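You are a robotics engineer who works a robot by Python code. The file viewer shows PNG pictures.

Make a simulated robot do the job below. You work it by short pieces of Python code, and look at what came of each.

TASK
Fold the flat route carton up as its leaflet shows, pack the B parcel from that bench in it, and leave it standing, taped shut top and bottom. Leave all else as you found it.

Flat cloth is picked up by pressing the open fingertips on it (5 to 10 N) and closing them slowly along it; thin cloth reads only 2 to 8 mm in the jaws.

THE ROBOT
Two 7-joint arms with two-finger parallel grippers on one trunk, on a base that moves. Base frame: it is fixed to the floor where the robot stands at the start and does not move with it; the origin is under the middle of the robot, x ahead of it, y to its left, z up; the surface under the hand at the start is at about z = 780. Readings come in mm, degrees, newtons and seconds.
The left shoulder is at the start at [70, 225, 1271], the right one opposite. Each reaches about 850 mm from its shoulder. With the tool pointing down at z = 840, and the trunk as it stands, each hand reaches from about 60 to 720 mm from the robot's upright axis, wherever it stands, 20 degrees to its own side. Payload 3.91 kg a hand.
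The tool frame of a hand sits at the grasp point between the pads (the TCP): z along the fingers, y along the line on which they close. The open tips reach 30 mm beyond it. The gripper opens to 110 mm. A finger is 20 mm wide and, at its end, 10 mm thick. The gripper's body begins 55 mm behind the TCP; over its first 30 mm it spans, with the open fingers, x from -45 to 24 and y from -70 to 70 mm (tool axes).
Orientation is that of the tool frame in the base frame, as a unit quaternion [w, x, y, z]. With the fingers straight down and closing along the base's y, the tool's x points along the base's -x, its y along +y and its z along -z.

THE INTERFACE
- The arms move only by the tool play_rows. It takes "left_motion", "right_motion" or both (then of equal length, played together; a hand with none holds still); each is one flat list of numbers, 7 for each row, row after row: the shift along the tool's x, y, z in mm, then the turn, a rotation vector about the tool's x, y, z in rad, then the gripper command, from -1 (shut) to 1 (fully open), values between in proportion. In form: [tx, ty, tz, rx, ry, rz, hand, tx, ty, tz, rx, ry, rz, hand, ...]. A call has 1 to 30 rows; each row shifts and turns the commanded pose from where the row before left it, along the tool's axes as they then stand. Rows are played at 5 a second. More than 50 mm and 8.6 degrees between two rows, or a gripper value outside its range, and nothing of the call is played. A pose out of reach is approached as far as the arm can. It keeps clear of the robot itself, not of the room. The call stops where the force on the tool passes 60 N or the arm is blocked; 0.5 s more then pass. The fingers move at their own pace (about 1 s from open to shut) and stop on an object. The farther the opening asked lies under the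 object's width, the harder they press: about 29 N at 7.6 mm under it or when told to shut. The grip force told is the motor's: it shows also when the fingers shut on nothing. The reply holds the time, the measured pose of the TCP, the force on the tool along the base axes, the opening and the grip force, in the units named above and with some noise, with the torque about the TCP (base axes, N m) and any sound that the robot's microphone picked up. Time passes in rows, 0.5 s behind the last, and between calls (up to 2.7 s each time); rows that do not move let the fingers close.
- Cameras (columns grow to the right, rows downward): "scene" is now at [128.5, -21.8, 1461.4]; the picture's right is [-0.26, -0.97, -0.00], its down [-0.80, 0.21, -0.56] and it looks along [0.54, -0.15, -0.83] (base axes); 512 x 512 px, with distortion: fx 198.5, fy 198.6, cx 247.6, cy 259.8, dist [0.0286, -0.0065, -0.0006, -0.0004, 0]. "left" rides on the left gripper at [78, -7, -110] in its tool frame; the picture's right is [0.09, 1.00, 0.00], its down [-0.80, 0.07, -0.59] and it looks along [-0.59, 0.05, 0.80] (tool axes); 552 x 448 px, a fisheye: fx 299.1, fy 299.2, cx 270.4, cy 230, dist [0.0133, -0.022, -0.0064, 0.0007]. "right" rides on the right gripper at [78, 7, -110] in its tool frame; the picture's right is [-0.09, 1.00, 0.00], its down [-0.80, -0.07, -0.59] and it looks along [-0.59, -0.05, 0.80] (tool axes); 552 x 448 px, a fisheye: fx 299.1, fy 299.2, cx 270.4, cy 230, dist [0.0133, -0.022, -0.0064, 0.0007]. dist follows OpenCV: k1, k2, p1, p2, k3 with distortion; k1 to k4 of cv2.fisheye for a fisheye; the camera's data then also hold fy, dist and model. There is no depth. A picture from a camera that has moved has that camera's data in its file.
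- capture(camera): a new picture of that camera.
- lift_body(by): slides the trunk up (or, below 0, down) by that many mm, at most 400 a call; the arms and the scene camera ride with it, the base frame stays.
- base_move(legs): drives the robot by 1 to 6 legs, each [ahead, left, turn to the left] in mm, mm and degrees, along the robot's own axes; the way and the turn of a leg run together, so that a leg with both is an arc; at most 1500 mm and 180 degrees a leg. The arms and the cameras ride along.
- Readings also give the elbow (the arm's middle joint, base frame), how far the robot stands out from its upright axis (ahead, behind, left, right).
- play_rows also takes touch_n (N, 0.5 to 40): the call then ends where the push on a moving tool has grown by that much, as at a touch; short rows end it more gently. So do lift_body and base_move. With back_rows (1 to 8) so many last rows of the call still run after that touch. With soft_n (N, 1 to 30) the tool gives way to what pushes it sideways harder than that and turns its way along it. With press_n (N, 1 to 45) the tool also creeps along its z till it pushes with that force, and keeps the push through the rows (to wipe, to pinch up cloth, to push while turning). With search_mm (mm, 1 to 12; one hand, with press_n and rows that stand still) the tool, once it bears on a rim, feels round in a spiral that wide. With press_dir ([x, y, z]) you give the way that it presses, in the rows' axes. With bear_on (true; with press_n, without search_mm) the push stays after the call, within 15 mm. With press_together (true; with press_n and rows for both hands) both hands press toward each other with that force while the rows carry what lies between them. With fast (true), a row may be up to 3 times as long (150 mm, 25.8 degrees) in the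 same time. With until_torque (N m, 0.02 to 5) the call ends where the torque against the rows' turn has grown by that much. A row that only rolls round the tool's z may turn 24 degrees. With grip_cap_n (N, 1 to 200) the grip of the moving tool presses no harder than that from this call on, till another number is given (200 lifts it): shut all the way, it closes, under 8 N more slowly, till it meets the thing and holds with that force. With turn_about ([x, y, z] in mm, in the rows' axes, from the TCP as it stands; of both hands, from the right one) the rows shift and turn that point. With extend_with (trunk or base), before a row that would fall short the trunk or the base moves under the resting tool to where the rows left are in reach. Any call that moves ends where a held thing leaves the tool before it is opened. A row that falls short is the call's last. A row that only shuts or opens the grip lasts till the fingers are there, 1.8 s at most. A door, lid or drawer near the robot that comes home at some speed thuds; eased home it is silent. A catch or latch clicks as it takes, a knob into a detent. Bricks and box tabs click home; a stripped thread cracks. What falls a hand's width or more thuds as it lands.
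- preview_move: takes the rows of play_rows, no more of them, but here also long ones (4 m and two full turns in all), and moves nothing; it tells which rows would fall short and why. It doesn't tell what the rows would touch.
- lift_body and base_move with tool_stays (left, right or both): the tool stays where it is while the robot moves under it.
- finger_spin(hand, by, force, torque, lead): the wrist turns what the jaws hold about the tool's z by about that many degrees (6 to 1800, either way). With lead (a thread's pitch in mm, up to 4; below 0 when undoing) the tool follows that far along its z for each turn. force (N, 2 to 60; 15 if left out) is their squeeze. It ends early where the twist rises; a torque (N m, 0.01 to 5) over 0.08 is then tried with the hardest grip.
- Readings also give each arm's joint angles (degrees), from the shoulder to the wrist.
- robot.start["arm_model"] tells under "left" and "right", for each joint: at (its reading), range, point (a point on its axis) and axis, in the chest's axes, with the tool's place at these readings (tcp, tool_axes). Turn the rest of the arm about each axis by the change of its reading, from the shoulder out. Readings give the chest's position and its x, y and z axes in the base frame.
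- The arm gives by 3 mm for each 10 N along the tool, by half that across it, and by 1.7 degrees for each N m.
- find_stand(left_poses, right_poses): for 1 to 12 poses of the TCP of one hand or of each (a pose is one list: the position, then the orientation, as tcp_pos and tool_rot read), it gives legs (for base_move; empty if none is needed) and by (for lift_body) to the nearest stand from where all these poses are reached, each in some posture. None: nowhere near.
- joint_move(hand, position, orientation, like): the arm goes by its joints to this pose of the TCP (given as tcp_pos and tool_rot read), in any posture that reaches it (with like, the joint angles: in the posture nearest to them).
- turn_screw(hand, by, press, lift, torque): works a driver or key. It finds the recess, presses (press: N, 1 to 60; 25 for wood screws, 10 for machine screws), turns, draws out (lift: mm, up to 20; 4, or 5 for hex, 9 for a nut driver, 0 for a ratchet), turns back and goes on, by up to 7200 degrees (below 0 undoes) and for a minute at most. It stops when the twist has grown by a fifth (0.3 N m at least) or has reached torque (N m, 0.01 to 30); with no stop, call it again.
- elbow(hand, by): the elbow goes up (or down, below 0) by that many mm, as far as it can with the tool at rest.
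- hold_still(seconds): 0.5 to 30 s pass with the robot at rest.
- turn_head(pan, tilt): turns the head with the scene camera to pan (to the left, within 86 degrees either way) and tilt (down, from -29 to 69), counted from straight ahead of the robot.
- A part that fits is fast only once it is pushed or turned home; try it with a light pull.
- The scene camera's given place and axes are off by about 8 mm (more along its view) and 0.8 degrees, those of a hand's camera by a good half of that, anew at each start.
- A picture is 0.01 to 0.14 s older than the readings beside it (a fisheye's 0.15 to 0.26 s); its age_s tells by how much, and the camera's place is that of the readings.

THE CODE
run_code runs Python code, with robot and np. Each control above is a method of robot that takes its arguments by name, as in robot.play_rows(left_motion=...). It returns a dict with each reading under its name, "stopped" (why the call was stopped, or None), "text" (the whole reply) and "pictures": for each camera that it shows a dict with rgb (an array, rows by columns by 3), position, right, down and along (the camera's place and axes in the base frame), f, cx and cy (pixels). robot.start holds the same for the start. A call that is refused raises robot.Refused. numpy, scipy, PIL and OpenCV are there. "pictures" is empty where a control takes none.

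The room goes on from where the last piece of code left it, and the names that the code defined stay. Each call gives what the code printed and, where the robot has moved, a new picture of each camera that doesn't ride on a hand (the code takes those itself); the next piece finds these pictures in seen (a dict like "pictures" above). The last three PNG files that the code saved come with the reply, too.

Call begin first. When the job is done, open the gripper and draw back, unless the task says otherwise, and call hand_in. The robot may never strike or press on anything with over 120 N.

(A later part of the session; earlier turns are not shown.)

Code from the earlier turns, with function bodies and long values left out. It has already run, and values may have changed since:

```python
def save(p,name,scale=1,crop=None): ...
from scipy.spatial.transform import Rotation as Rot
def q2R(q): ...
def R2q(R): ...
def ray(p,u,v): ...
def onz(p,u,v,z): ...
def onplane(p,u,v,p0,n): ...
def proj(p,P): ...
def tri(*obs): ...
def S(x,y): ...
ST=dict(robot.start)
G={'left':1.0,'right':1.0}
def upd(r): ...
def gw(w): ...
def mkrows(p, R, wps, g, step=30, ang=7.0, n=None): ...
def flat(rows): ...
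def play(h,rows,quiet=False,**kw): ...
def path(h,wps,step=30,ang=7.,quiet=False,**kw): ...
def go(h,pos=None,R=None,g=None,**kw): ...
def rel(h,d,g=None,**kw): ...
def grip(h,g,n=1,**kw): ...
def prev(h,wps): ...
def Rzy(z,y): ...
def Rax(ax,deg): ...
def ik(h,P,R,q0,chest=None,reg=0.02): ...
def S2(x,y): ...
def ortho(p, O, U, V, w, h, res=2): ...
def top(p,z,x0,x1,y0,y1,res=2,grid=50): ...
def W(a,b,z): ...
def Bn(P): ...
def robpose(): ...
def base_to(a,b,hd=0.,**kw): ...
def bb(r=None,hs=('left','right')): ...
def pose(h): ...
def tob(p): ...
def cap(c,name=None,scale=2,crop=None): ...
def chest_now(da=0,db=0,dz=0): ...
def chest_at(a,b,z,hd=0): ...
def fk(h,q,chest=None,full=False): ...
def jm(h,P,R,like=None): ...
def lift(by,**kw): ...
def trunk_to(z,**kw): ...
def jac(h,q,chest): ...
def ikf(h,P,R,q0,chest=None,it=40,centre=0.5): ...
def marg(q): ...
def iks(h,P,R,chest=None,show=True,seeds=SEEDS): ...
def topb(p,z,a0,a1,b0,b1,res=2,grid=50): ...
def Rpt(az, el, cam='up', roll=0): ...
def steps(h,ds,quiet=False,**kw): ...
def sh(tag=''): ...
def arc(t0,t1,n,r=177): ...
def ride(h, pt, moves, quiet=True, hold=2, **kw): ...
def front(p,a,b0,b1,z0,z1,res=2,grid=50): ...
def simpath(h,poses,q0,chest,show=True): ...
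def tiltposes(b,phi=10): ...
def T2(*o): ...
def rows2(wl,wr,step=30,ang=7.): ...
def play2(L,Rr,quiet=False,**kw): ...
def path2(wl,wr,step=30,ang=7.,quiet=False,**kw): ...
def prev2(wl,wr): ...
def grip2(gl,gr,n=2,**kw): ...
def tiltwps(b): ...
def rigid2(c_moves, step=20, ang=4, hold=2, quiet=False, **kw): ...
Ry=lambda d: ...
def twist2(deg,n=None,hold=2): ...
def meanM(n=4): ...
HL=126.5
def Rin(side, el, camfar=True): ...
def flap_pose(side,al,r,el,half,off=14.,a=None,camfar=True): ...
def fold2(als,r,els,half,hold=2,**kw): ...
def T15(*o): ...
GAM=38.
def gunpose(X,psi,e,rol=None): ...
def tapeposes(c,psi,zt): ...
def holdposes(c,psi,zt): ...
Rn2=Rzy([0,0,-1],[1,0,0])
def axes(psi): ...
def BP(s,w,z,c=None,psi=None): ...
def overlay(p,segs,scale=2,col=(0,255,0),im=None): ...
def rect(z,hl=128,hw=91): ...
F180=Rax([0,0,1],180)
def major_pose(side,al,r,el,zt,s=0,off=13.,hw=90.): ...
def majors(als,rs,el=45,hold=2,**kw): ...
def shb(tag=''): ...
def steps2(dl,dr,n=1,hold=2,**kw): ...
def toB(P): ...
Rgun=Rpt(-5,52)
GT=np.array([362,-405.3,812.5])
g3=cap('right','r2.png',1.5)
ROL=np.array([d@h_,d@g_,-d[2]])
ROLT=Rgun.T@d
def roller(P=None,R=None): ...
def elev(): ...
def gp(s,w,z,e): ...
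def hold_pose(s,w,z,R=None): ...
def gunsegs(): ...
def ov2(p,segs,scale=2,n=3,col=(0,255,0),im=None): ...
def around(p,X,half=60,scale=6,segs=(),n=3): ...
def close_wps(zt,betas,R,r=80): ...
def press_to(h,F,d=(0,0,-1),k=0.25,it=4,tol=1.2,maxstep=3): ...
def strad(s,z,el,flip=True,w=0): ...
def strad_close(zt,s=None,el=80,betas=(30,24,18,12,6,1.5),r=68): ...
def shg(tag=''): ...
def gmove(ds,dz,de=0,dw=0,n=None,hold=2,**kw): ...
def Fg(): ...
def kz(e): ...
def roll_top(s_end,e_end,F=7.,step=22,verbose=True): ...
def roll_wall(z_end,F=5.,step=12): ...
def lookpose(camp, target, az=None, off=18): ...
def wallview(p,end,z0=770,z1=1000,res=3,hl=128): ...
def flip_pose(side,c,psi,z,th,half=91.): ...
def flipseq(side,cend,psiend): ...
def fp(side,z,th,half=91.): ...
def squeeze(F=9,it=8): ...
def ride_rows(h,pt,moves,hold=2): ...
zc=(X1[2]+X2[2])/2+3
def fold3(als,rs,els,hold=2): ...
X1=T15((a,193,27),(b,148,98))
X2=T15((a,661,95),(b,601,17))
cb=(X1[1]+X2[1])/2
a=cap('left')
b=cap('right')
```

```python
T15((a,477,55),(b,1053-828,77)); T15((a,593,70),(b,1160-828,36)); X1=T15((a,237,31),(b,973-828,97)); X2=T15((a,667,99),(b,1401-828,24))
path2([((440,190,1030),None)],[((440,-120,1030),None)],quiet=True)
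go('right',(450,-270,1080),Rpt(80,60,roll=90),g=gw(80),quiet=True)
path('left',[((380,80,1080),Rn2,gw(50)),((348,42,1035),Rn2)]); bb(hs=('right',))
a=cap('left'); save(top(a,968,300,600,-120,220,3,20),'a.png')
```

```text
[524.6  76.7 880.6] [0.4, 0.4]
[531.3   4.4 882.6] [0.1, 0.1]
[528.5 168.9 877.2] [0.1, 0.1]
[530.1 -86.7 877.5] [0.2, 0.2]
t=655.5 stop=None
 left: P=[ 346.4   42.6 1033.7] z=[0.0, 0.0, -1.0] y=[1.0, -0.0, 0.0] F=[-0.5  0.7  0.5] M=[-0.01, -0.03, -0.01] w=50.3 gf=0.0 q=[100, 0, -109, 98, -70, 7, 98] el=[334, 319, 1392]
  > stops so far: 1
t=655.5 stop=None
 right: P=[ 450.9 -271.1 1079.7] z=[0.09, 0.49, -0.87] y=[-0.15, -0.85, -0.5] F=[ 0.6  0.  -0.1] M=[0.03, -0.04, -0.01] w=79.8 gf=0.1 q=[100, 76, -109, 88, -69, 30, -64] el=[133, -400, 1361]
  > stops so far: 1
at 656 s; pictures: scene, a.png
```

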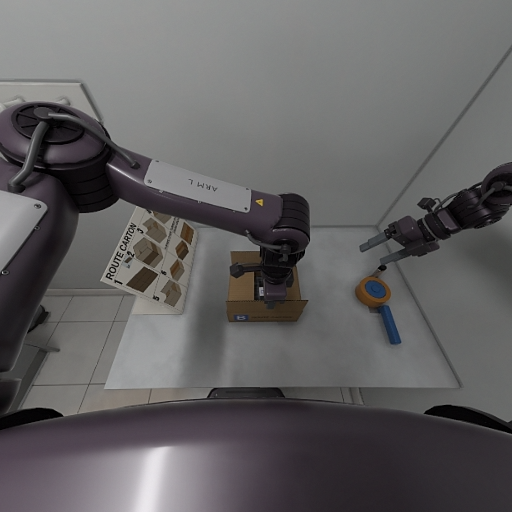

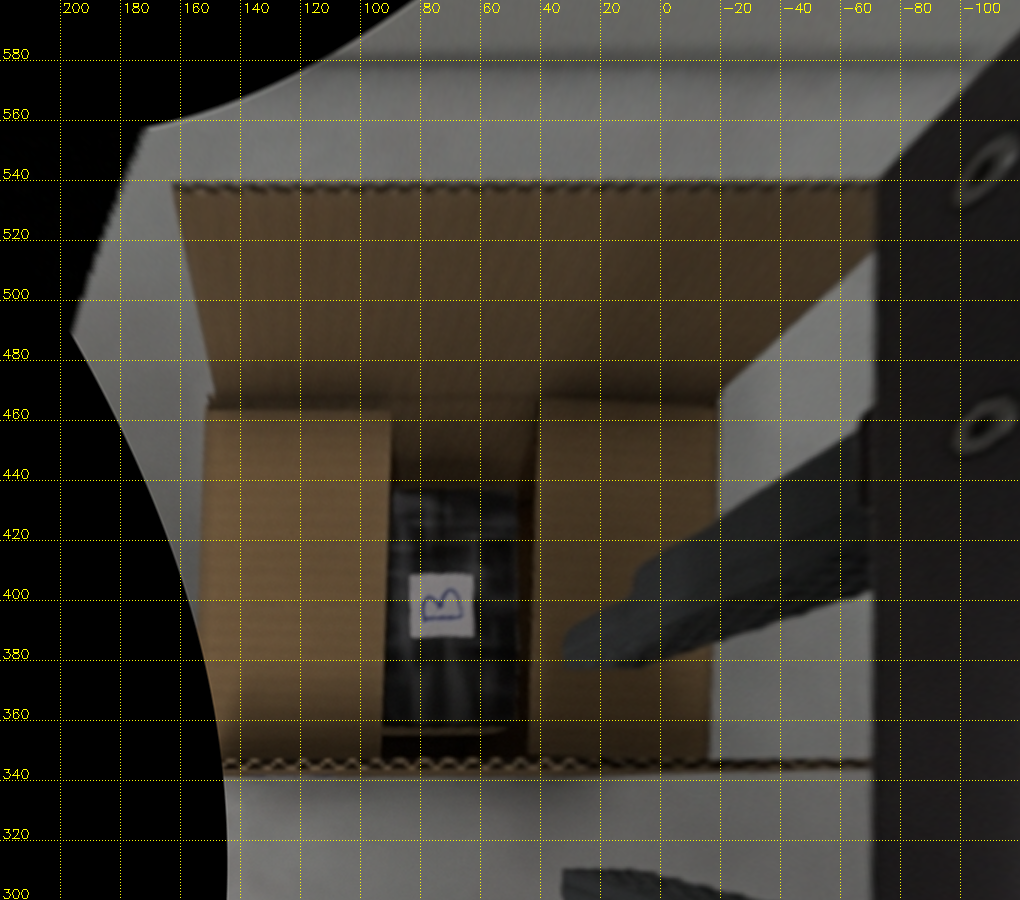

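```python
go('left',(348,41,927),Rn2,step=12,quiet=True); grip('left',-1,3)
c0=np.array([440.,41,0]); c1=np.array([418.,15,0]); P0=np.array([-92.,0,0]); wps=[]
for k in range(1,14):
    Q=Rax([0,0,1],-65*k/13); wps.append((c0+(c1-c0)*k/13+Q@P0+[0,0,928],Q@Rn2))
path('left',wps,step=6,ang=2.6)
grip('left',gw(50),2,quiet=True); rel('left',(0,0,110),quiet=True)
PSI=25.; BC=c1.copy(); nv,wv=axes(PSI); ZT=884.
pl_,Rl_=major_pose(1,-25,72,45,ZT-3); pr_,Rr_=major_pose(-1,-25,72,45,ZT-3)
prev2([(pl_+[0,0,90],Rl_),(pl_,Rl_)]+[major_pose(1,al,60,45,ZT) for al in(0,45,90)],[(pr_+[0,0,90],Rr_),(pr_,Rr_)]+[major_pose(-1,al,60,45,ZT) for al in(0,45,90)])
```

```text
t=659.8 stop=None
 left: P=[350.   41.5 927.1] z=[-0.0, -0.0, -1.0] y=[1.0, -0.0, -0.0] F=[-0.1 -0.7  3.1] M=[0.54, 0.04, 0.06] w=3.2 gf=29.2 q=[89, -5, -120, 88, -60, 0, 93] el=[336, 294, 1334]
  > left_mean force: [0.02, 0.33, 0.96]
  > right_mean force: [-0.04, 0.26, 0.08]
  > stops so far: 1
t=665.4 stop=None
 left: P=[379.3  99.  927.9] z=[-0.0, -0.0, -1.0] y=[0.43, -0.9, -0.0] F=[ 0.6 -0.8 -0.9] M=[-0.0, 0.18, 0.11] w=3.2 gf=29.2 q=[99, -1, -132, 94, -48, 6, 29] el=[340, 313, 1381]
  > stops so far: 1
every row is in reach
at 668 s; pictures: scene
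```

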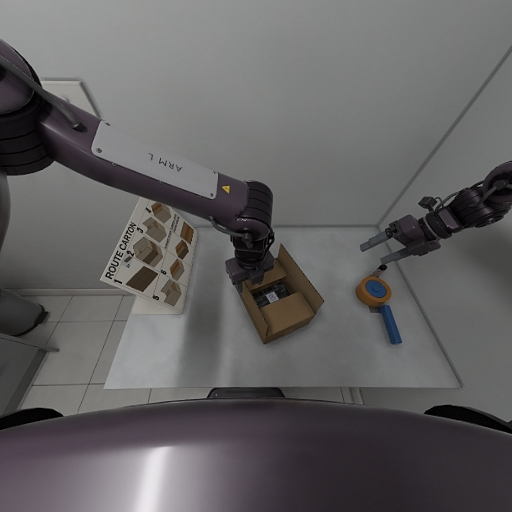

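```python
path('left',[(pl_+[0,0,90],Rl_,gw(80)),(pl_+[0,0,20],Rl_)],quiet=True)
path('right',[(pr_+[0,0,90],Rr_,gw(80)),(pr_+[0,0,20],Rr_)],quiet=True); bb()
a=cap('left');b=cap('right');segs=rect(881)+rect(780)
save(overlay(a,segs),'l.png');save(overlay(b,segs),'r.png')
```

```text
t=675.1 stop=None
 left: P=[355.7 150.3 977.5] z=[0.3, -0.64, -0.71] y=[-0.91, -0.42, -0.0] F=[ 0.5 -0.4 -0.8] M=[-0.04, -0.01, 0.02] w=79.6 gf=0.1 q=[82, 53, -125, 124, -9, -17, -109] el=[229, 568, 1309]
 right: P=[ 482.1 -117.7  974.6] z=[-0.3, 0.64, -0.71] y=[-0.91, -0.42, 0.0] F=[0.5 1.  0.3] M=[-0.05, -0.02, 0.01] w=79.8 gf=0.1 q=[84, 39, -115, 60, -64, 55, -2] el=[282, -290, 1314]
  > stops so far: 1
at 675 s; pictures: scene, l.png, r.png
```

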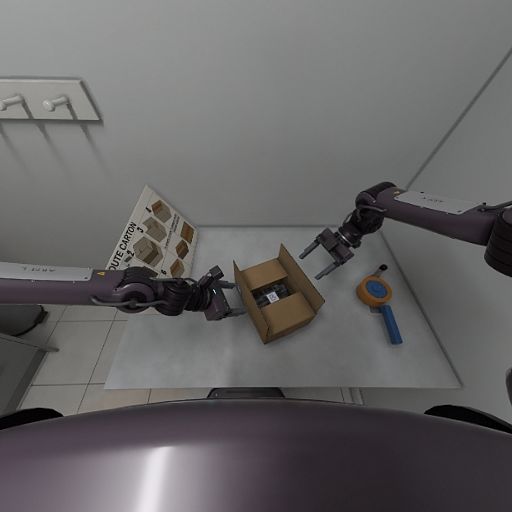

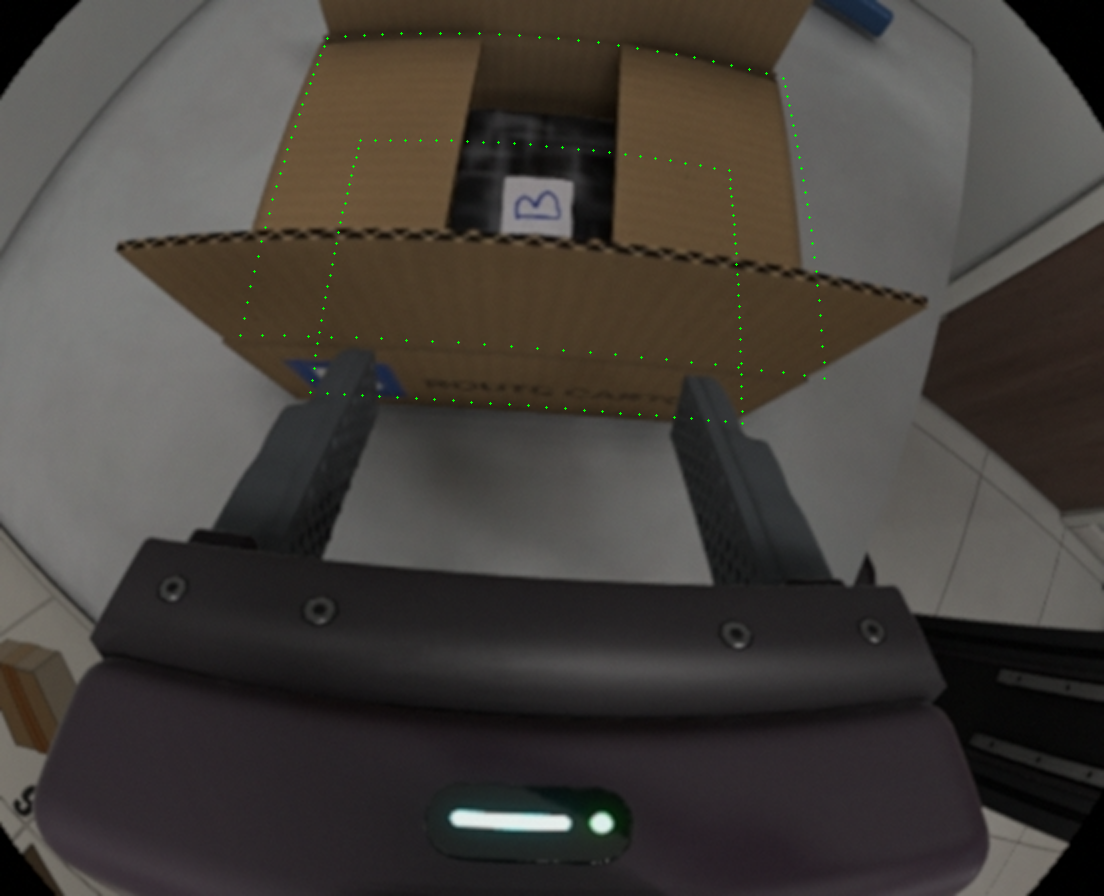

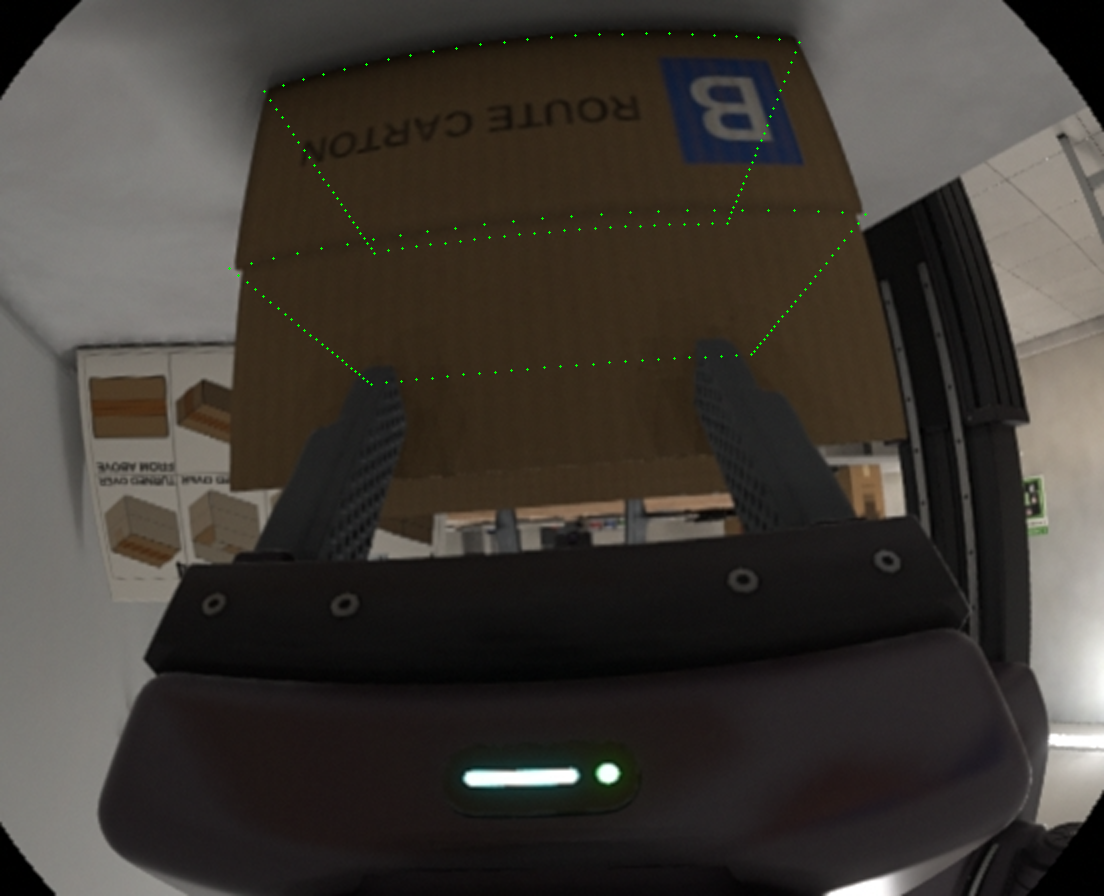

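```python
ZT=881.
majors([-20,-10,-3,4,11,18,25],[76,74,73,71,69,67,65]); shb('25')
majors([32,39,46,53],[63,62,61,60]); shb('53')
majors([60,67,74,80],[60]*4); shb('80')
majors([83,86],[60]*4); shb('86')
for i in range(4):
    if min(ST['left_mean force'][2],ST['right_mean force'][2])>7.5: break
    steps2((0,0,-1.5),(0,0,-1.5)); shb('dn')
r=upd(robot.hold_still(seconds=10)); shb('held')
a=cap('left');b=cap('right');segs=rect(883)+[(BP(-128,0,884),BP(128,0,884))]
save(overlay(a,segs,2),'l.png');save(overlay(b,segs,1.5),'r.png')
```

```text
25 L [ -0.6  90.9 962.5] F[1.1 5.3 3.2] M[-0.0, -0.01, 0.01] w79.5 | R [ -0.5 -90.6 963.8] F[-0.  -4.1  4.5] M[0.06, 0.12, 0.12] w80.0 |  []
53 L [ -0.9  67.2 942.5] F[0.4 5.5 6.4] M[0.09, -0.04, 0.1] w79.5 | R [ -0.9 -68.6 943.4] F[ 0.  -4.8  6.3] M[-0.04, 0.04, 0.08] w79.6 |  []
80 L [ -0.3  46.8 919.6] F[0.  3.6 4.9] M[0.02, -0.06, 0.03] w79.6 | R [  1.7 -46.5 920.9] F[ 0.1 -3.5  4.3] M[-0.06, -0.0, 0.01] w79.7 |  []
86 L [ -0.4  46.5 915.2] F[-0.6  2.5  5.1] M[-0.01, 0.14, -0.08] w79.6 | R [  0.5 -45.8 912.4] F[ 1.6 -1.3  5.6] M[0.06, 0.06, 0.03] w79.8 |  []
dn L [  1.   46.4 913.4] F[-0.6  3.6  4.3] M[-0.01, 0.13, -0.1] w79.6 | R [ -0.1 -43.5 912.1] F[0.9 0.1 9.1] M[0.16, 0.05, 0.01] w79.8 |  []
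dn L [ -0.1  44.8 911.7] F[0.1 0.2 6.6] M[-0.12, 0.15, 0.02] w79.6 | R [ -0.2 -43.5 912. ] F[ 0.1  0.1 10.6] M[0.13, 0.05, -0.01] w79.8 |  []
dn L [  0.   45.8 912.2] F[-1.4  0.1  8.7] M[-0.12, 0.16, 0.0] w79.6 | R [  0.6 -44.2 911.3] F[-0.1 -0.4 14.8] M[0.18, 0.12, -0.01] w79.8 |  []
held L [  0.1  45.8 912.2] F[-0.1 -0.3  7.3] M[-0.11, 0.16, -0.02] w79.6 | R [  0.6 -44.2 911.3] F[ 0.4 -0.1 14.8] M[0.2, 0.12, 0.01] w79.8 |  []
at 693 s; pictures: scene, l.png, r.png
```

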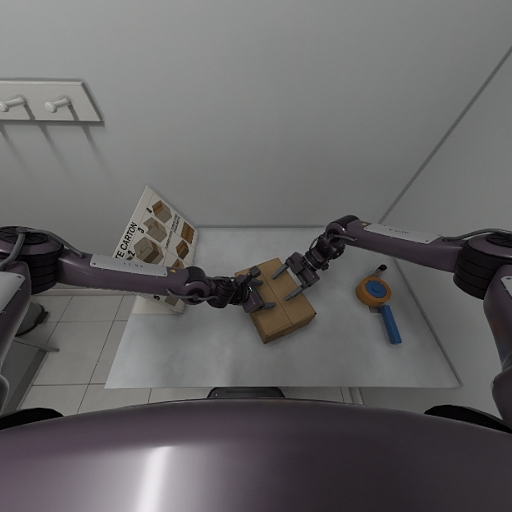

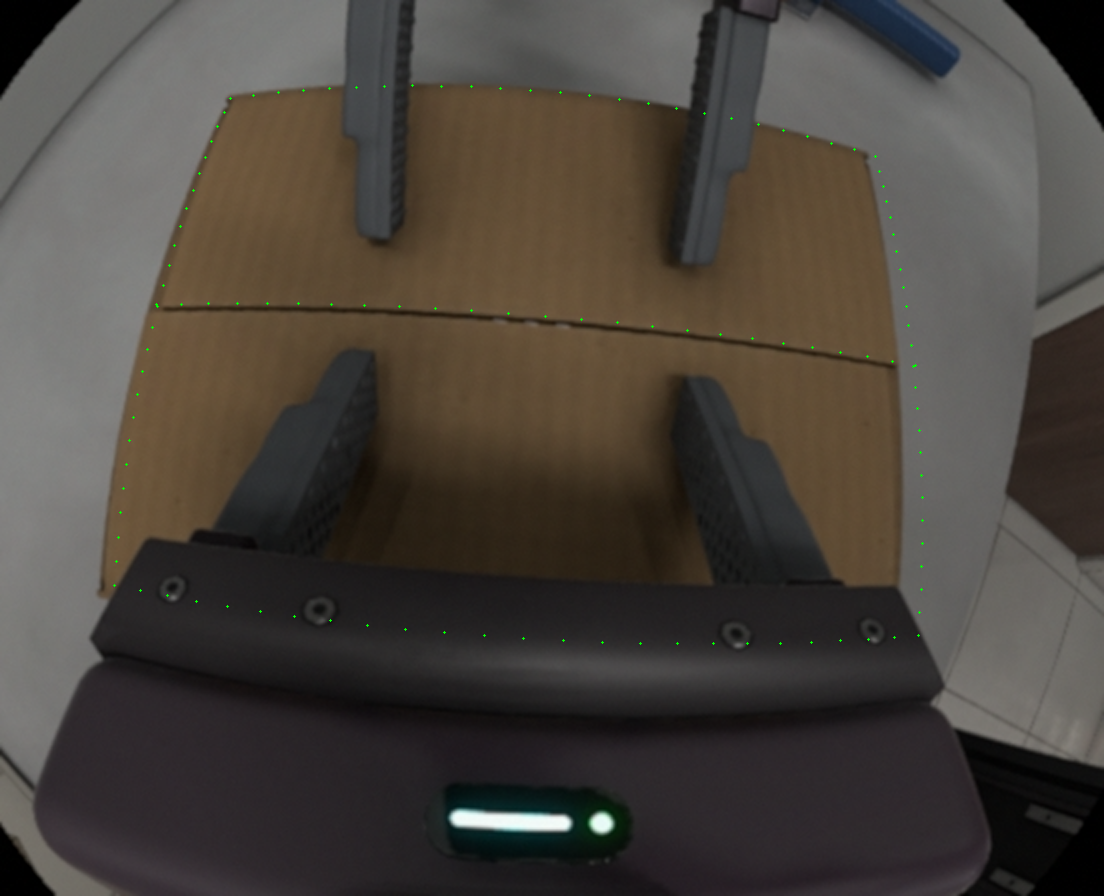

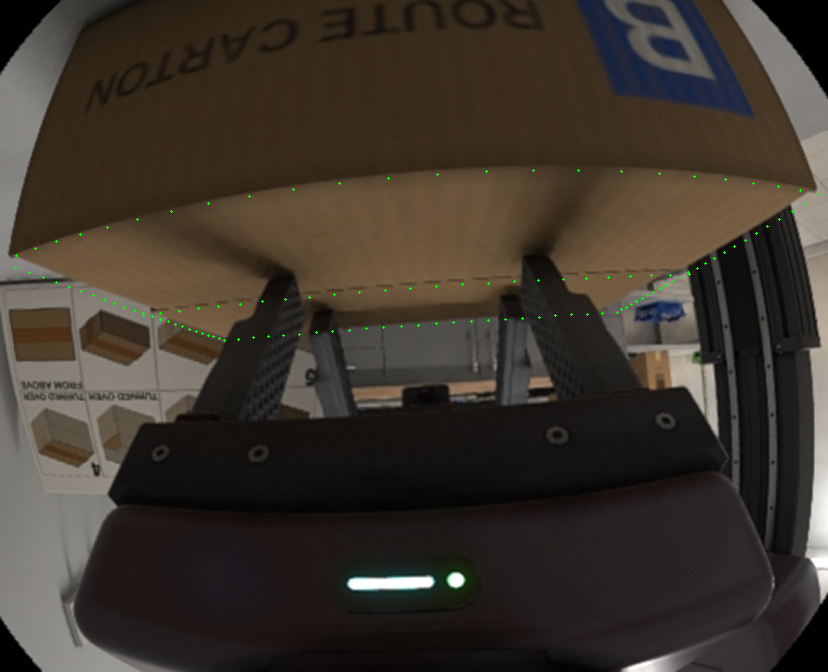

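```python
print(BC,PSI,ZT,GT,ROL,ROLT)
print(pose('left'),pose('right'))
```

```text
[418.  15.   0.] 25.0 881.0 [ 362.  -405.3  812.5] [196.6 -34.2   5.2] [151.7  34.2 125.1]
(array([398.8,  56.5, 912.2]), array([[ 0.3, -0.9,  0.3],
       [-0.6, -0.4, -0.6],
       [ 0.7, -0. , -0.7]])) (array([437.2, -24.8, 911.3]), array([[ 0.3, -0.9, -0.3],
       [-0.6, -0.4,  0.7],
       [-0.7,  0. , -0.7]]))
at 693 s; pictures: none, as the robot has not moved
```

```python
ps=cap('scene','s.png',2); pl=cap('left','l.png',2); pr=cap('right','r.png',2)
```

```text
at 693 s; pictures: s.png, l.png, r.png
```

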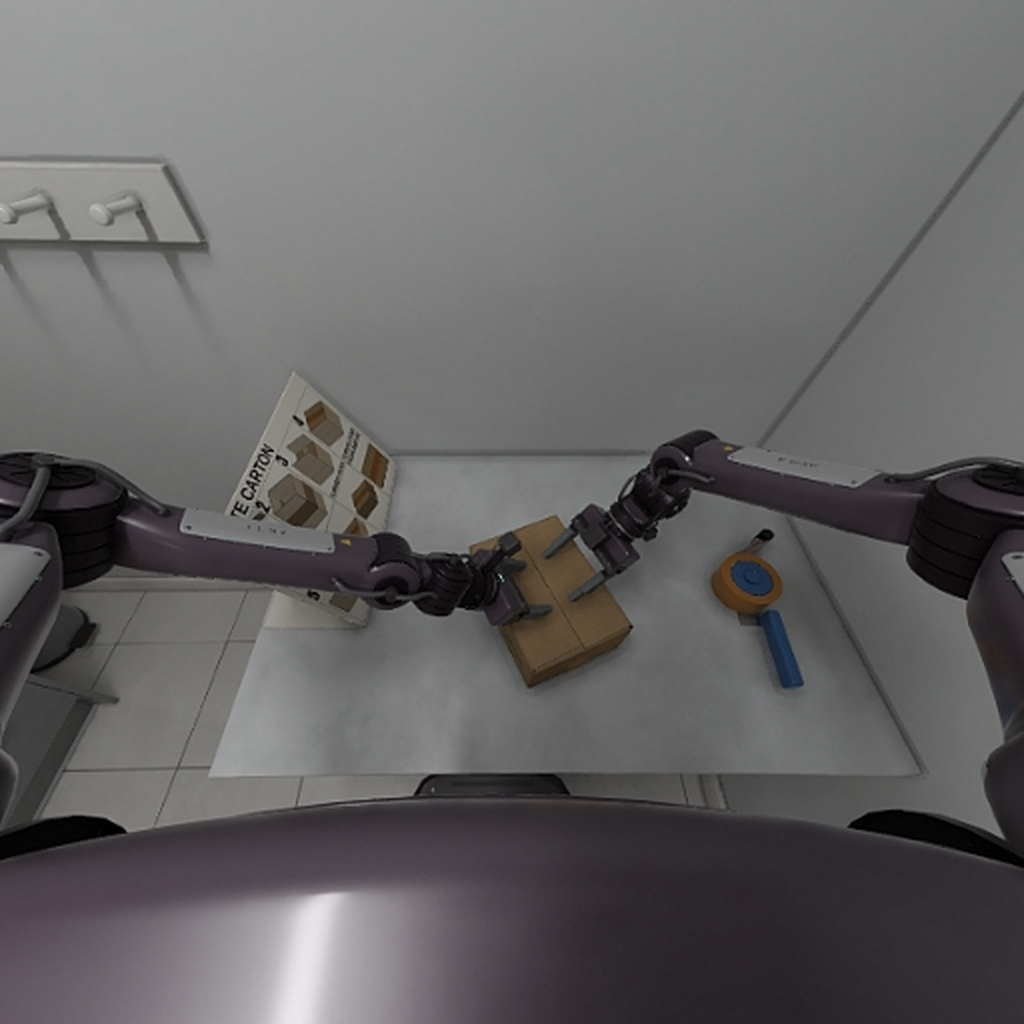

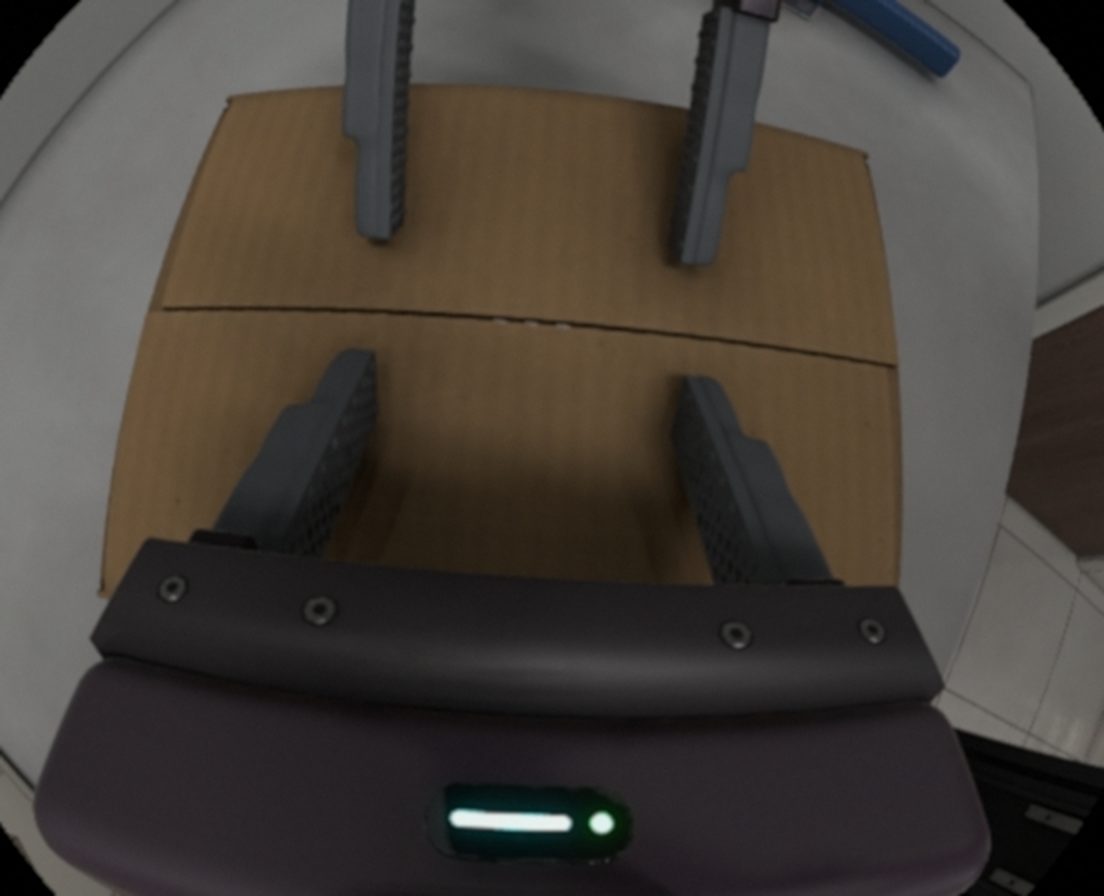

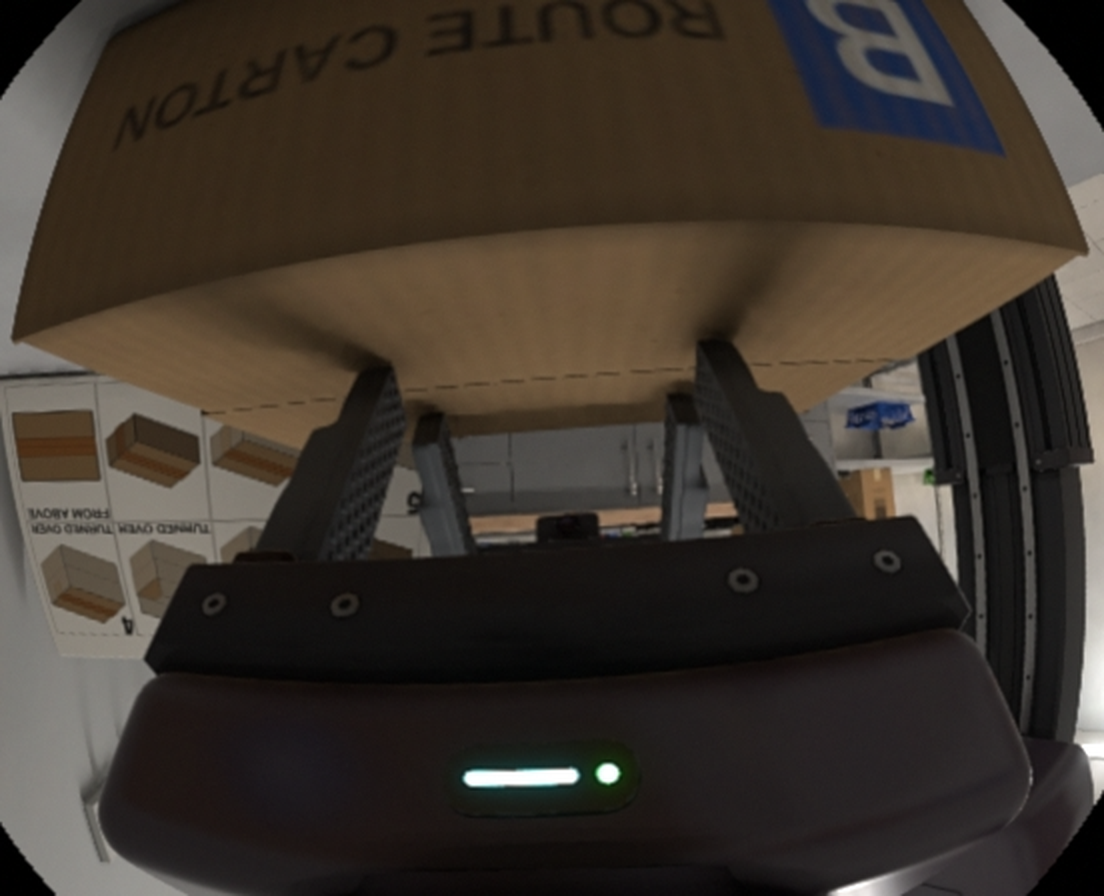

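```python
majors([80,70,60,50,40,30],[60,60,60,62,64,66]); shb('released')
nv,wv=axes(PSI)
steps2([wv*10+[0,0,15]]*4 if False else wv*10+[0,0,15], -wv*10+[0,0,15], 4) if False else None
print(GAM)
bb()
```

```text
released L [  0.4  83.2 956.5] F[-0.  -0.1 -0.5] M[0.03, -0.02, 0.01] w79.6 | R [ -2.  -84.8 956.6] F[-0.2 -0.3 -0.8] M[-0.01, -0.03, 0.01] w79.8 |  []
38.0
t=694.9 stop=None
 left: P=[383.2  90.6 956.5] z=[0.3, -0.64, -0.71] y=[-0.91, -0.42, -0.0] F=[ 0.  -0.1 -0.5] M=[0.03, -0.0, 0.01] w=79.6 gf=0.1 q=[78, 39, -120, 113, -10, -20, -103] el=[276, 509, 1287]
 right: P=[452.  -62.7 956.6] z=[-0.29, 0.63, -0.71] y=[-0.91, -0.42, -0.0] F=[-0.  -0.3 -0.8] M=[0.01, -0.03, 0.01] w=79.8 gf=0.1 q=[77, 43, -105, 72, -60, 42, 7] el=[267, -302, 1292]
  > left_mean force: [0.03, 0.0, 0.22]
  > right_mean force: [0.16, 0.03, 0.19]
  > stops so far: 1
at 695 s; pictures: scene
```

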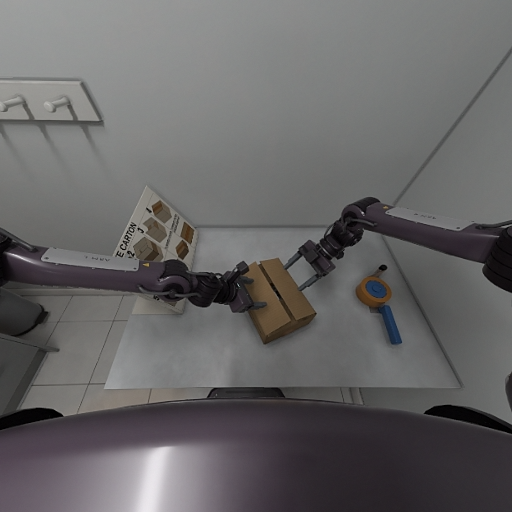

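```python
steps2(wv*30+[0,0,70],-wv*20+[0,0,70],4); shb('clear')
ZT=884
seq=[gp(165,0,ZT+47,85),gp(156,0,ZT-47,85),gp(137,0,ZT-47,85),gp(137,0,ZT+5,85),gp(84,0,ZT+13,85),gp(-20,0,ZT+13,62),gp(-120,0,ZT+13,32),gp(-143,0,ZT-5,32),gp(-143,0,ZT-62,32),gp(-143,0,ZT-62,52),gp(-185,0,ZT-62,52)]
for P,R in seq: print(P, np.round(R[:,2],2))
for cz in (1350,1400,1435):
    ch=chest_at(-31.6,114.6,cz)
    print('chest',cz)
    o=iks('right',*seq[0],chest=ch)
    if o: simpath('right',seq,o[0][1],ch)
    print(' gun pick'); iks('right',GT,Rgun,chest=ch)
```

```text
clear L [  -0.7  114.  1026. ] F[-0.5 -0.3  0. ] M[0.01, -0.01, -0.02] w79.6 | R [  -2.  -105.1 1026.4] F[ 0.2 -0.4 -0.5] M[-0.03, -0.01, -0.02] w79.8 |  []
[ 585.1   87.2 1129.8] [-0.3  0.7 -0.6]
[ 576.9   83.4 1035.8] [-0.3  0.7 -0.6]
[ 559.7   75.3 1035.8] [-0.3  0.7 -0.6]
[ 559.7   75.3 1087.8] [-0.3  0.7 -0.6]
[ 511.7   52.9 1095.8] [-0.3  0.7 -0.6]
[ 345.8  -24.4 1086.6] [-0.1  0.8 -0.5]
[ 176.8 -103.2 1030.2] [ 0.1  0.9 -0.3]
[ 155.9 -112.9 1012.2] [ 0.1  0.9 -0.3]
[ 155.9 -112.9  955.2] [ 0.1  0.9 -0.3]
[205.3 -89.9 997.9] [ 0.   0.9 -0.5]
[ 167.3 -107.7  997.9] [ 0.   0.9 -0.5]
chest 1350
  m 29 [  95   13 -118   44  -43   72   31] elbow [ 336 -160 1369]
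   m 27 e 0.0 [  96   14 -120   46  -38   72   35] [ 335 -165 1371]
   m 25 e 0.0 [  86   12 -122   40  -31   70   34] [ 336 -153 1318]
   m 28 e 0.0 [  87   17 -119   48  -35   66   31] [ 332 -178 1325]
   m 30 e 0.0 [  93   20 -117   54  -39   65   32] [ 329 -193 1355]
   m 35 e 0.0 [  94   32 -112   72  -44   56   30] [ 304 -253 1361]
   m 25 e 0.0 [  83   77 -104  119  -36   34   10] [ 125 -397 1336]
   m 16 e 0.0 [  53  107 -114  128  -12   46  -44] [ -19 -402 1385]
   m 19 e 0.0 [  41  105 -109  125   -6   47  -46] [  -3 -404 1390]
   m 29 e 0.0 [  31   93 -107  115    3   47  -45] [  37 -409 1345]
   m 19 e 0.0 [ 38  97 -91 125 -20  35 -23] [  31 -409 1362]
   m 17 e 0.0 [ 33 102 -92 127 -18  38 -29] [  16 -406 1387]
 gun pick
  m 62 [ 20  78 -83  82  11  -7 -88] elbow [  70 -399 1276]
  m 59 [ -7  75 -49  82   5  -6 -96] elbow [  43 -396 1260]
  m 48 [ 33  78 -99  82  14  -7 -85] elbow [  82 -398 1282]
  m 43 [ -23   69  -24   82   -2   -6 -105] elbow [  12 -386 1237]
  m 32 [ -27   39   16   81  -28  -13 -140] elbow [ -47 -301 1137]
chest 1400
  m 27 [  90   11 -120   40  -39   72   30] elbow [ 338 -149 1390]
  m 0 [  57  -23   36   46   17 -115 -131] elbow [ 285   -5 1260]
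   m 26 e 0.0 [  90   12 -121   41  -34   72   34] [ 337 -154 1392]
   m 21 e 0.0 [  79    7 -126   30  -22   73   38] [ 332 -131 1332]
   m 24 e 0.0 [  81   13 -123   40  -27   68   33] [ 331 -158 1344]
   m 27 e 0.0 [  87   17 -120   49  -34   66   31] [ 331 -179 1377]
   m 34 e 0.0 [  88   30 -113   67  -41   56   28] [ 310 -242 1386]
   m 30 e 0.0 [  77   73 -106  114  -32   33    5] [ 141 -391 1372]
   m 24 e 0.0 [  43   96 -112  120   -2   45  -43] [  25 -409 1405]
   m 27 e 0.0 [  32   94 -107  117    2   47  -45] [  33 -409 1401]
   m 38 e 0.0 [  23   84 -103  106    8   48  -44] [  57 -405 1351]
   m 27 e 0.0 [ 33  89 -92 117 -17  35 -26] [  54 -408 1378]
   m 25 e 0.0 [ 27  93 -92 119 -14  37 -31] [  41 -409 1398]
 gun pick
  m 65 [  -1   66  -54   71    6   -2 -100] elbow [  49 -376 1264]
  m 64 [ 18  69 -83  70  14  -4 -89] elbow [  82 -382 1281]
  m 55 [ -11   62  -37   71    0   -2 -108] elbow [  27 -368 1248]
  m 49 [ -17   56  -22   71   -6   -2 -117] elbow [   8 -354 1230]
  m 47 [  30   69 -100   70   18   -5  -83] elbow [ 100 -381 1289]
chest 1435
  m 24 [  86    9 -123   36  -33   73   33] elbow [ 337 -140 1403]
  m 9 [  62  -13   60   22  -51 -106  -75] elbow [ 307  -61 1305]
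  m 2 [  56  -21   40   41   13 -110 -130] elbow [ 285  -12 1290]
   m 23 e 0.0 [  86   10 -124   37  -29   72   36] [ 337 -144 1405]
   m 16 e 0.0 [  72    3 -131   19   -7   77   48] [ 321 -108 1329]
   m 19 e 0.0 [  76    9 -128   34  -16   70   39] [ 327 -142 1353]
   m 24 e 0.0 [  83   15 -123   44  -26   67   35] [ 332 -168 1392]
   m 31 e 0.0 [  85   27 -116   64  -36   56   28] [ 313 -231 1406]
   m 34 e 0.0 [  73   70 -108  110  -28   32    3] [ 154 -384 1396]
   m 31 e 0.0 [  38   89 -112  113    4   45  -42] [  48 -409 1414]
   m 34 e 0.0 [  27   88 -105  110    7   47  -44] [  50 -408 1405]
   m 46 e 0.0 [  19   77 -101   98   11   49  -43] [  65 -397 1355]
   m 33 e 0.0 [ 31  83 -93 111 -15  35 -28] [  68 -404 1387]
   m 32 e 0.0 [ 25  87 -92 112 -12  37 -32] [  54 -408 1404]
 gun pick
  m 59 [  -4   56  -43   61    2    2 -110] elbow [  42 -350 1257]
  m 59 [   3   59  -57   61    7    1 -102] elbow [  59 -358 1268]
  m 58 [ 17  62 -83  60  15  -1 -89] elbow [  90 -363 1284]
  m 46 [  27   61 -101   60   20   -3  -80] elbow [ 111 -363 1291]
  m 34 [ -14   41   -6   60  -16   -1 -138] elbow [   4 -306 1211]
at 696 s; pictures: scene
```

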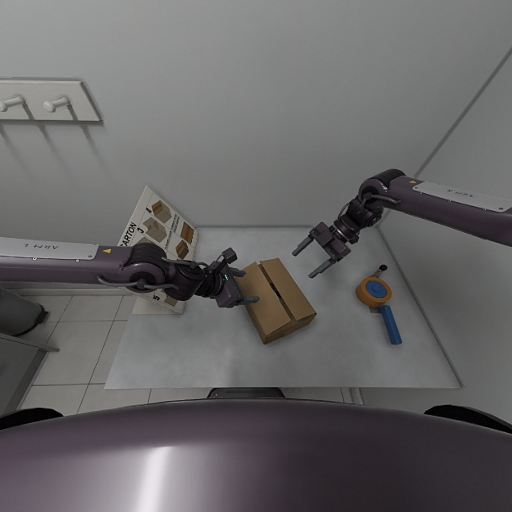

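```python
trunk_to(1390); bb()
wps=[((470,-190,1110),Rpt(115,65)@F180),((440,-300,1080),Rpt(-40,90)),((380,-380,1000),Rpt(-5,70)),(GT+[-20,0,90],Rgun)]
prev('right',wps)
def interp(p,R,wps,step=40,ang=10):
    out=[]
    for w in wps:
        p1,R1=np.array(w[0],float),w[1]; rv=Rot.from_matrix(R.T@R1).as_rotvec()
        k=max(1,int(np.ceil(np.linalg.norm(p1-p)/step)),int(np.ceil(np.degrees(np.linalg.norm(rv))/ang)))
        for j in range(1,k+1): out.append((p+(p1-p)*j/k,R@Rot.from_rotvec(rv*j/k).as_matrix()))
        p,R=p1,R1
    return out
simpath('right',interp(*pose('right'),wps),ST['right_joint angles'],None);
```

```text
lift None 1390.1
t=697.6 stop=None
 left: P=[ 368.7  117.1 1067.4] z=[0.3, -0.63, -0.71] y=[-0.91, -0.42, -0.0] F=[-0.3  0.2  0.4] M=[0.0, 0.0, -0.02] w=79.6 gf=0.1 q=[88, 48, -118, 126, -18, -19, -98] el=[250, 552, 1372]
 right: P=[ 459.9  -81.2 1067.7] z=[-0.29, 0.63, -0.72] y=[-0.91, -0.42, -0.0] F=[-0.2  0.3 -0.4] M=[-0.01, -0.03, 0.01] w=79.8 gf=0.0 q=[86, 47, -105, 76, -66, 45, 7] el=[257, -318, 1371]
  > stops so far: 1
every row is in reach
   m 21 e 0.0 [  97   48 -118   79  -63   46    9] [ 256 -325 1406]
   m 19 e 0.0 [ 103   50 -123   81  -65   43    7] [ 246 -332 1427]
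   m 15 e 0.0 [ 108   52 -125   81  -69   39    4] [ 236 -338 1441]
   m 13 e 0.0 [ 109   54 -126   83  -71   32   -3] [ 226 -346 1441]
   m 11 e 0.0 [ 110   57 -126   86  -73   24  -11] [ 213 -356 1438]
   m 10 e 0.0 [ 109   61 -124   89  -74   16  -18] [ 196 -368 1431]
   m 10 e 0.0 [ 108   66 -122   92  -74    6  -25] [ 176 -381 1421]
   m 13 e 0.0 [ 102   73 -117   96  -71   -1  -34] [ 148 -394 1404]
   m 17 e 0.0 [  95   79 -111   99  -67   -6  -45] [ 118 -404 1390]
   m 23 e 0.0 [  87   85 -106  101  -61  -10  -56] [  89 -410 1382]
   m 32 e 0.0 [  78   90 -101  103  -52  -11  -68] [  63 -413 1382]
   m 41 e 0.0 [ 70  94 -99 103 -42 -10 -79] [  43 -413 1387]
   m 41 e 0.0 [  59   95 -100  103  -24  -10  -83] [  36 -413 1391]
   m 43 e 0.0 [  48   93 -101  101   -5  -10  -86] [  42 -413 1386]
   m 46 e 0.0 [  37   89 -101   95   12   -9  -87] [  55 -412 1368]
at 698 s; pictures: scene
```

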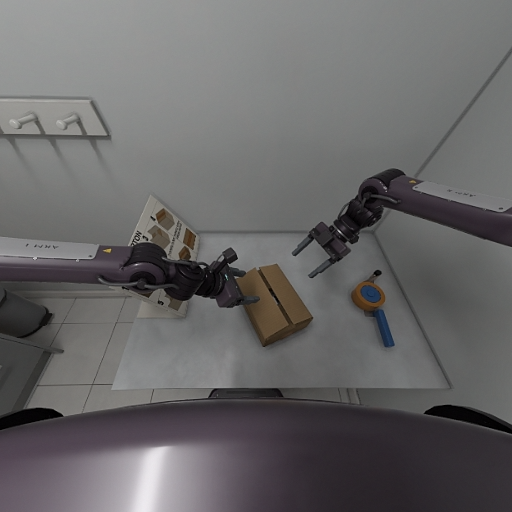

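```python
path('right',wps,quiet=True); bb(hs=('right',))
go('right',GT+[-10,1,35],Rgun,g=gw(50),quiet=True,touch_n=6); bb(hs=('right',))
pr=cap('right')
im=overlay(pr,[(GT+[0,0,-5],GT+[0,0,5]),(np.array([553.8,-456.8,780]),np.array([553.8,-456.8,830]))]); save(im,'r.png')
```

```text
t=702.2 stop=None
 right: P=[ 342.5 -405.   903.8] z=[0.61, -0.06, -0.79] y=[-0.09, -1.0, 0.0] F=[-0.7 -0.8 -0.5] M=[0.02, 0.03, -0.03] w=79.8 gf=0.1 q=[83, 89, -148, 96, 13, -10, -87] el=[55, -414, 1370]
  > stops so far: 1
t=705.0 stop=None
 right: P=[ 352.  -404.8  846.5] z=[0.61, -0.06, -0.79] y=[-0.09, -1.0, 0.0] F=[ 0.1 -0.9 -0.5] M=[-0.04, 0.0, 0.01] w=49.5 gf=0.1 q=[61, 75, -137, 83, 22, -11, -77] el=[116, -400, 1334]
  > stops so far: 1
at 705 s; pictures: scene, r.png
```

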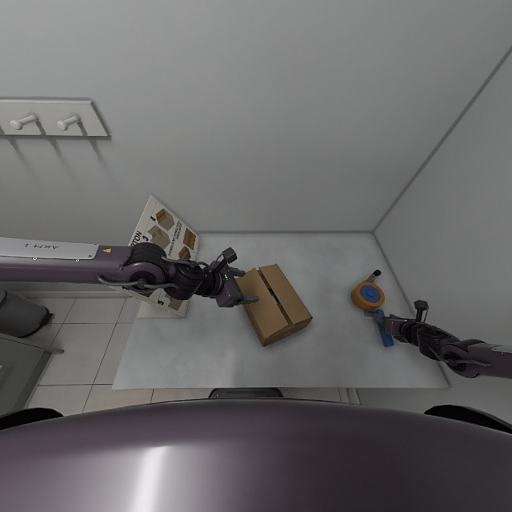

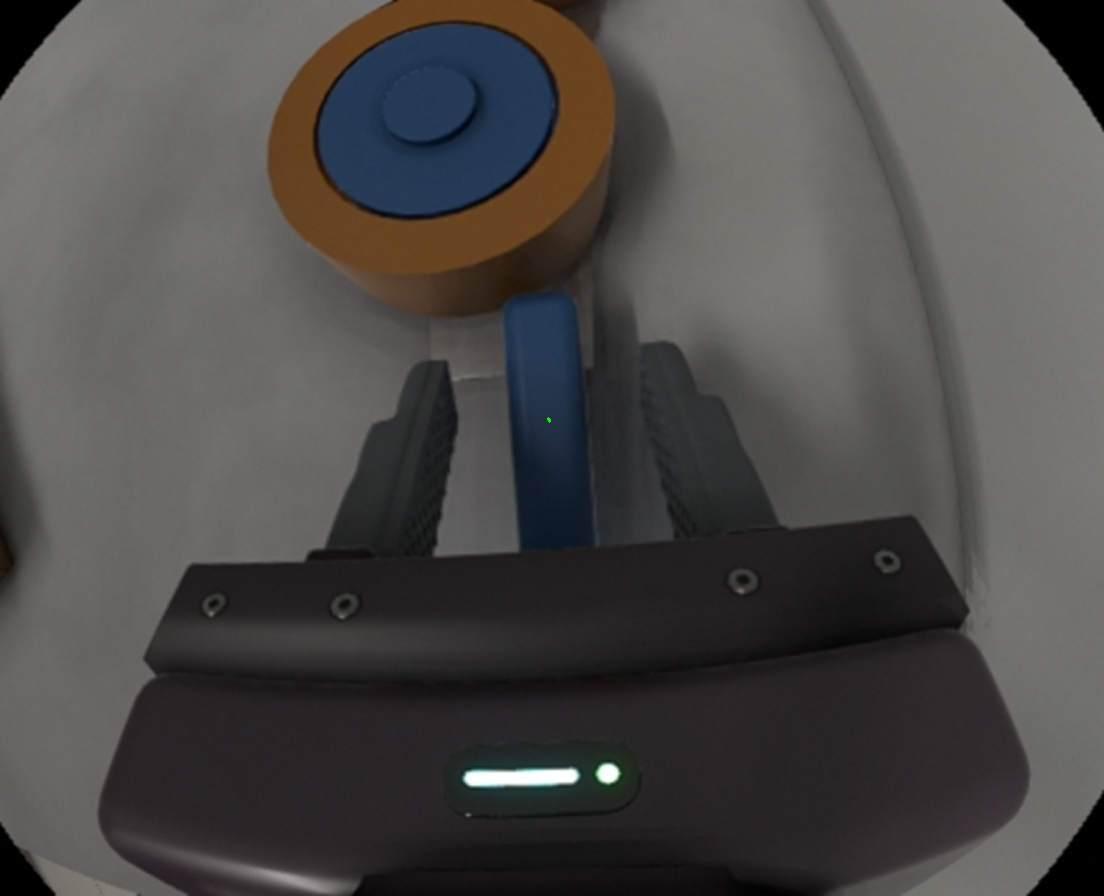

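```python
go('right',GT+[0.7,0.5,0],Rgun,step=3,touch_n=4,quiet=True); bb(hs=('right',))
grip('right',-1,3,quiet=True); bb(hs=('right',))
rel('right',[0,0,40],step=10,quiet=True); upd(robot.hold_still(seconds=0.5)); bb(hs=('right',))
g4=cap('right')
a=g3['rgb'].astype(float); b=g4['rgb'].astype(float)
im=np.concatenate([g3['rgb'],g4['rgb']],1); save(im,'r.png',1.5)
d=np.stack([a.mean(2),b.mean(2),b.mean(2)],2); save(np.clip(d*1.6,0,255).astype(np.uint8),'d.png',2)
```

```text
t=707.8 stop=None
 right: P=[ 363.8 -403.9  813.4] z=[0.61, -0.06, -0.79] y=[-0.09, -1.0, 0.0] F=[ 1.  -0.4 -0.5] M=[-0.01, -0.02, 0.03] w=49.5 gf=0.0 q=[48, 69, -125, 74, 22, -9, -76] el=[123, -387, 1302]
  > stops so far: 1
t=709.3 stop=None
 right: P=[ 363.8 -403.9  812.9] z=[0.62, -0.05, -0.79] y=[-0.08, -1.0, -0.0] F=[-0.3 -0.4  1.5] M=[-0.01, 0.25, 0.06] w=21.9 gf=28.8 q=[48, 69, -125, 74, 23, -9, -76] el=[125, -388, 1300]
  > left_mean force: [-0.23, 0.14, 0.0]
  > right_mean force: [-0.66, -0.22, 0.78]
  > stops so far: 1
t=711.8 stop=None
 right: P=[ 361.9 -403.1  854.2] z=[0.61, -0.05, -0.79] y=[-0.08, -1.0, 0.0] F=[-0.9  0.  -4.4] M=[-0.05, 0.35, -0.02] w=21.9 gf=28.9 q=[53, 77, -124, 84, 18, -10, -81] el=[99, -402, 1334]
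  > left_mean force: [0.01, -0.41, -0.02]
  > right_mean force: [0.11, 0.02, -4.05]
  > stops so far: 1
at 712 s; pictures: scene, r.png, d.png
```

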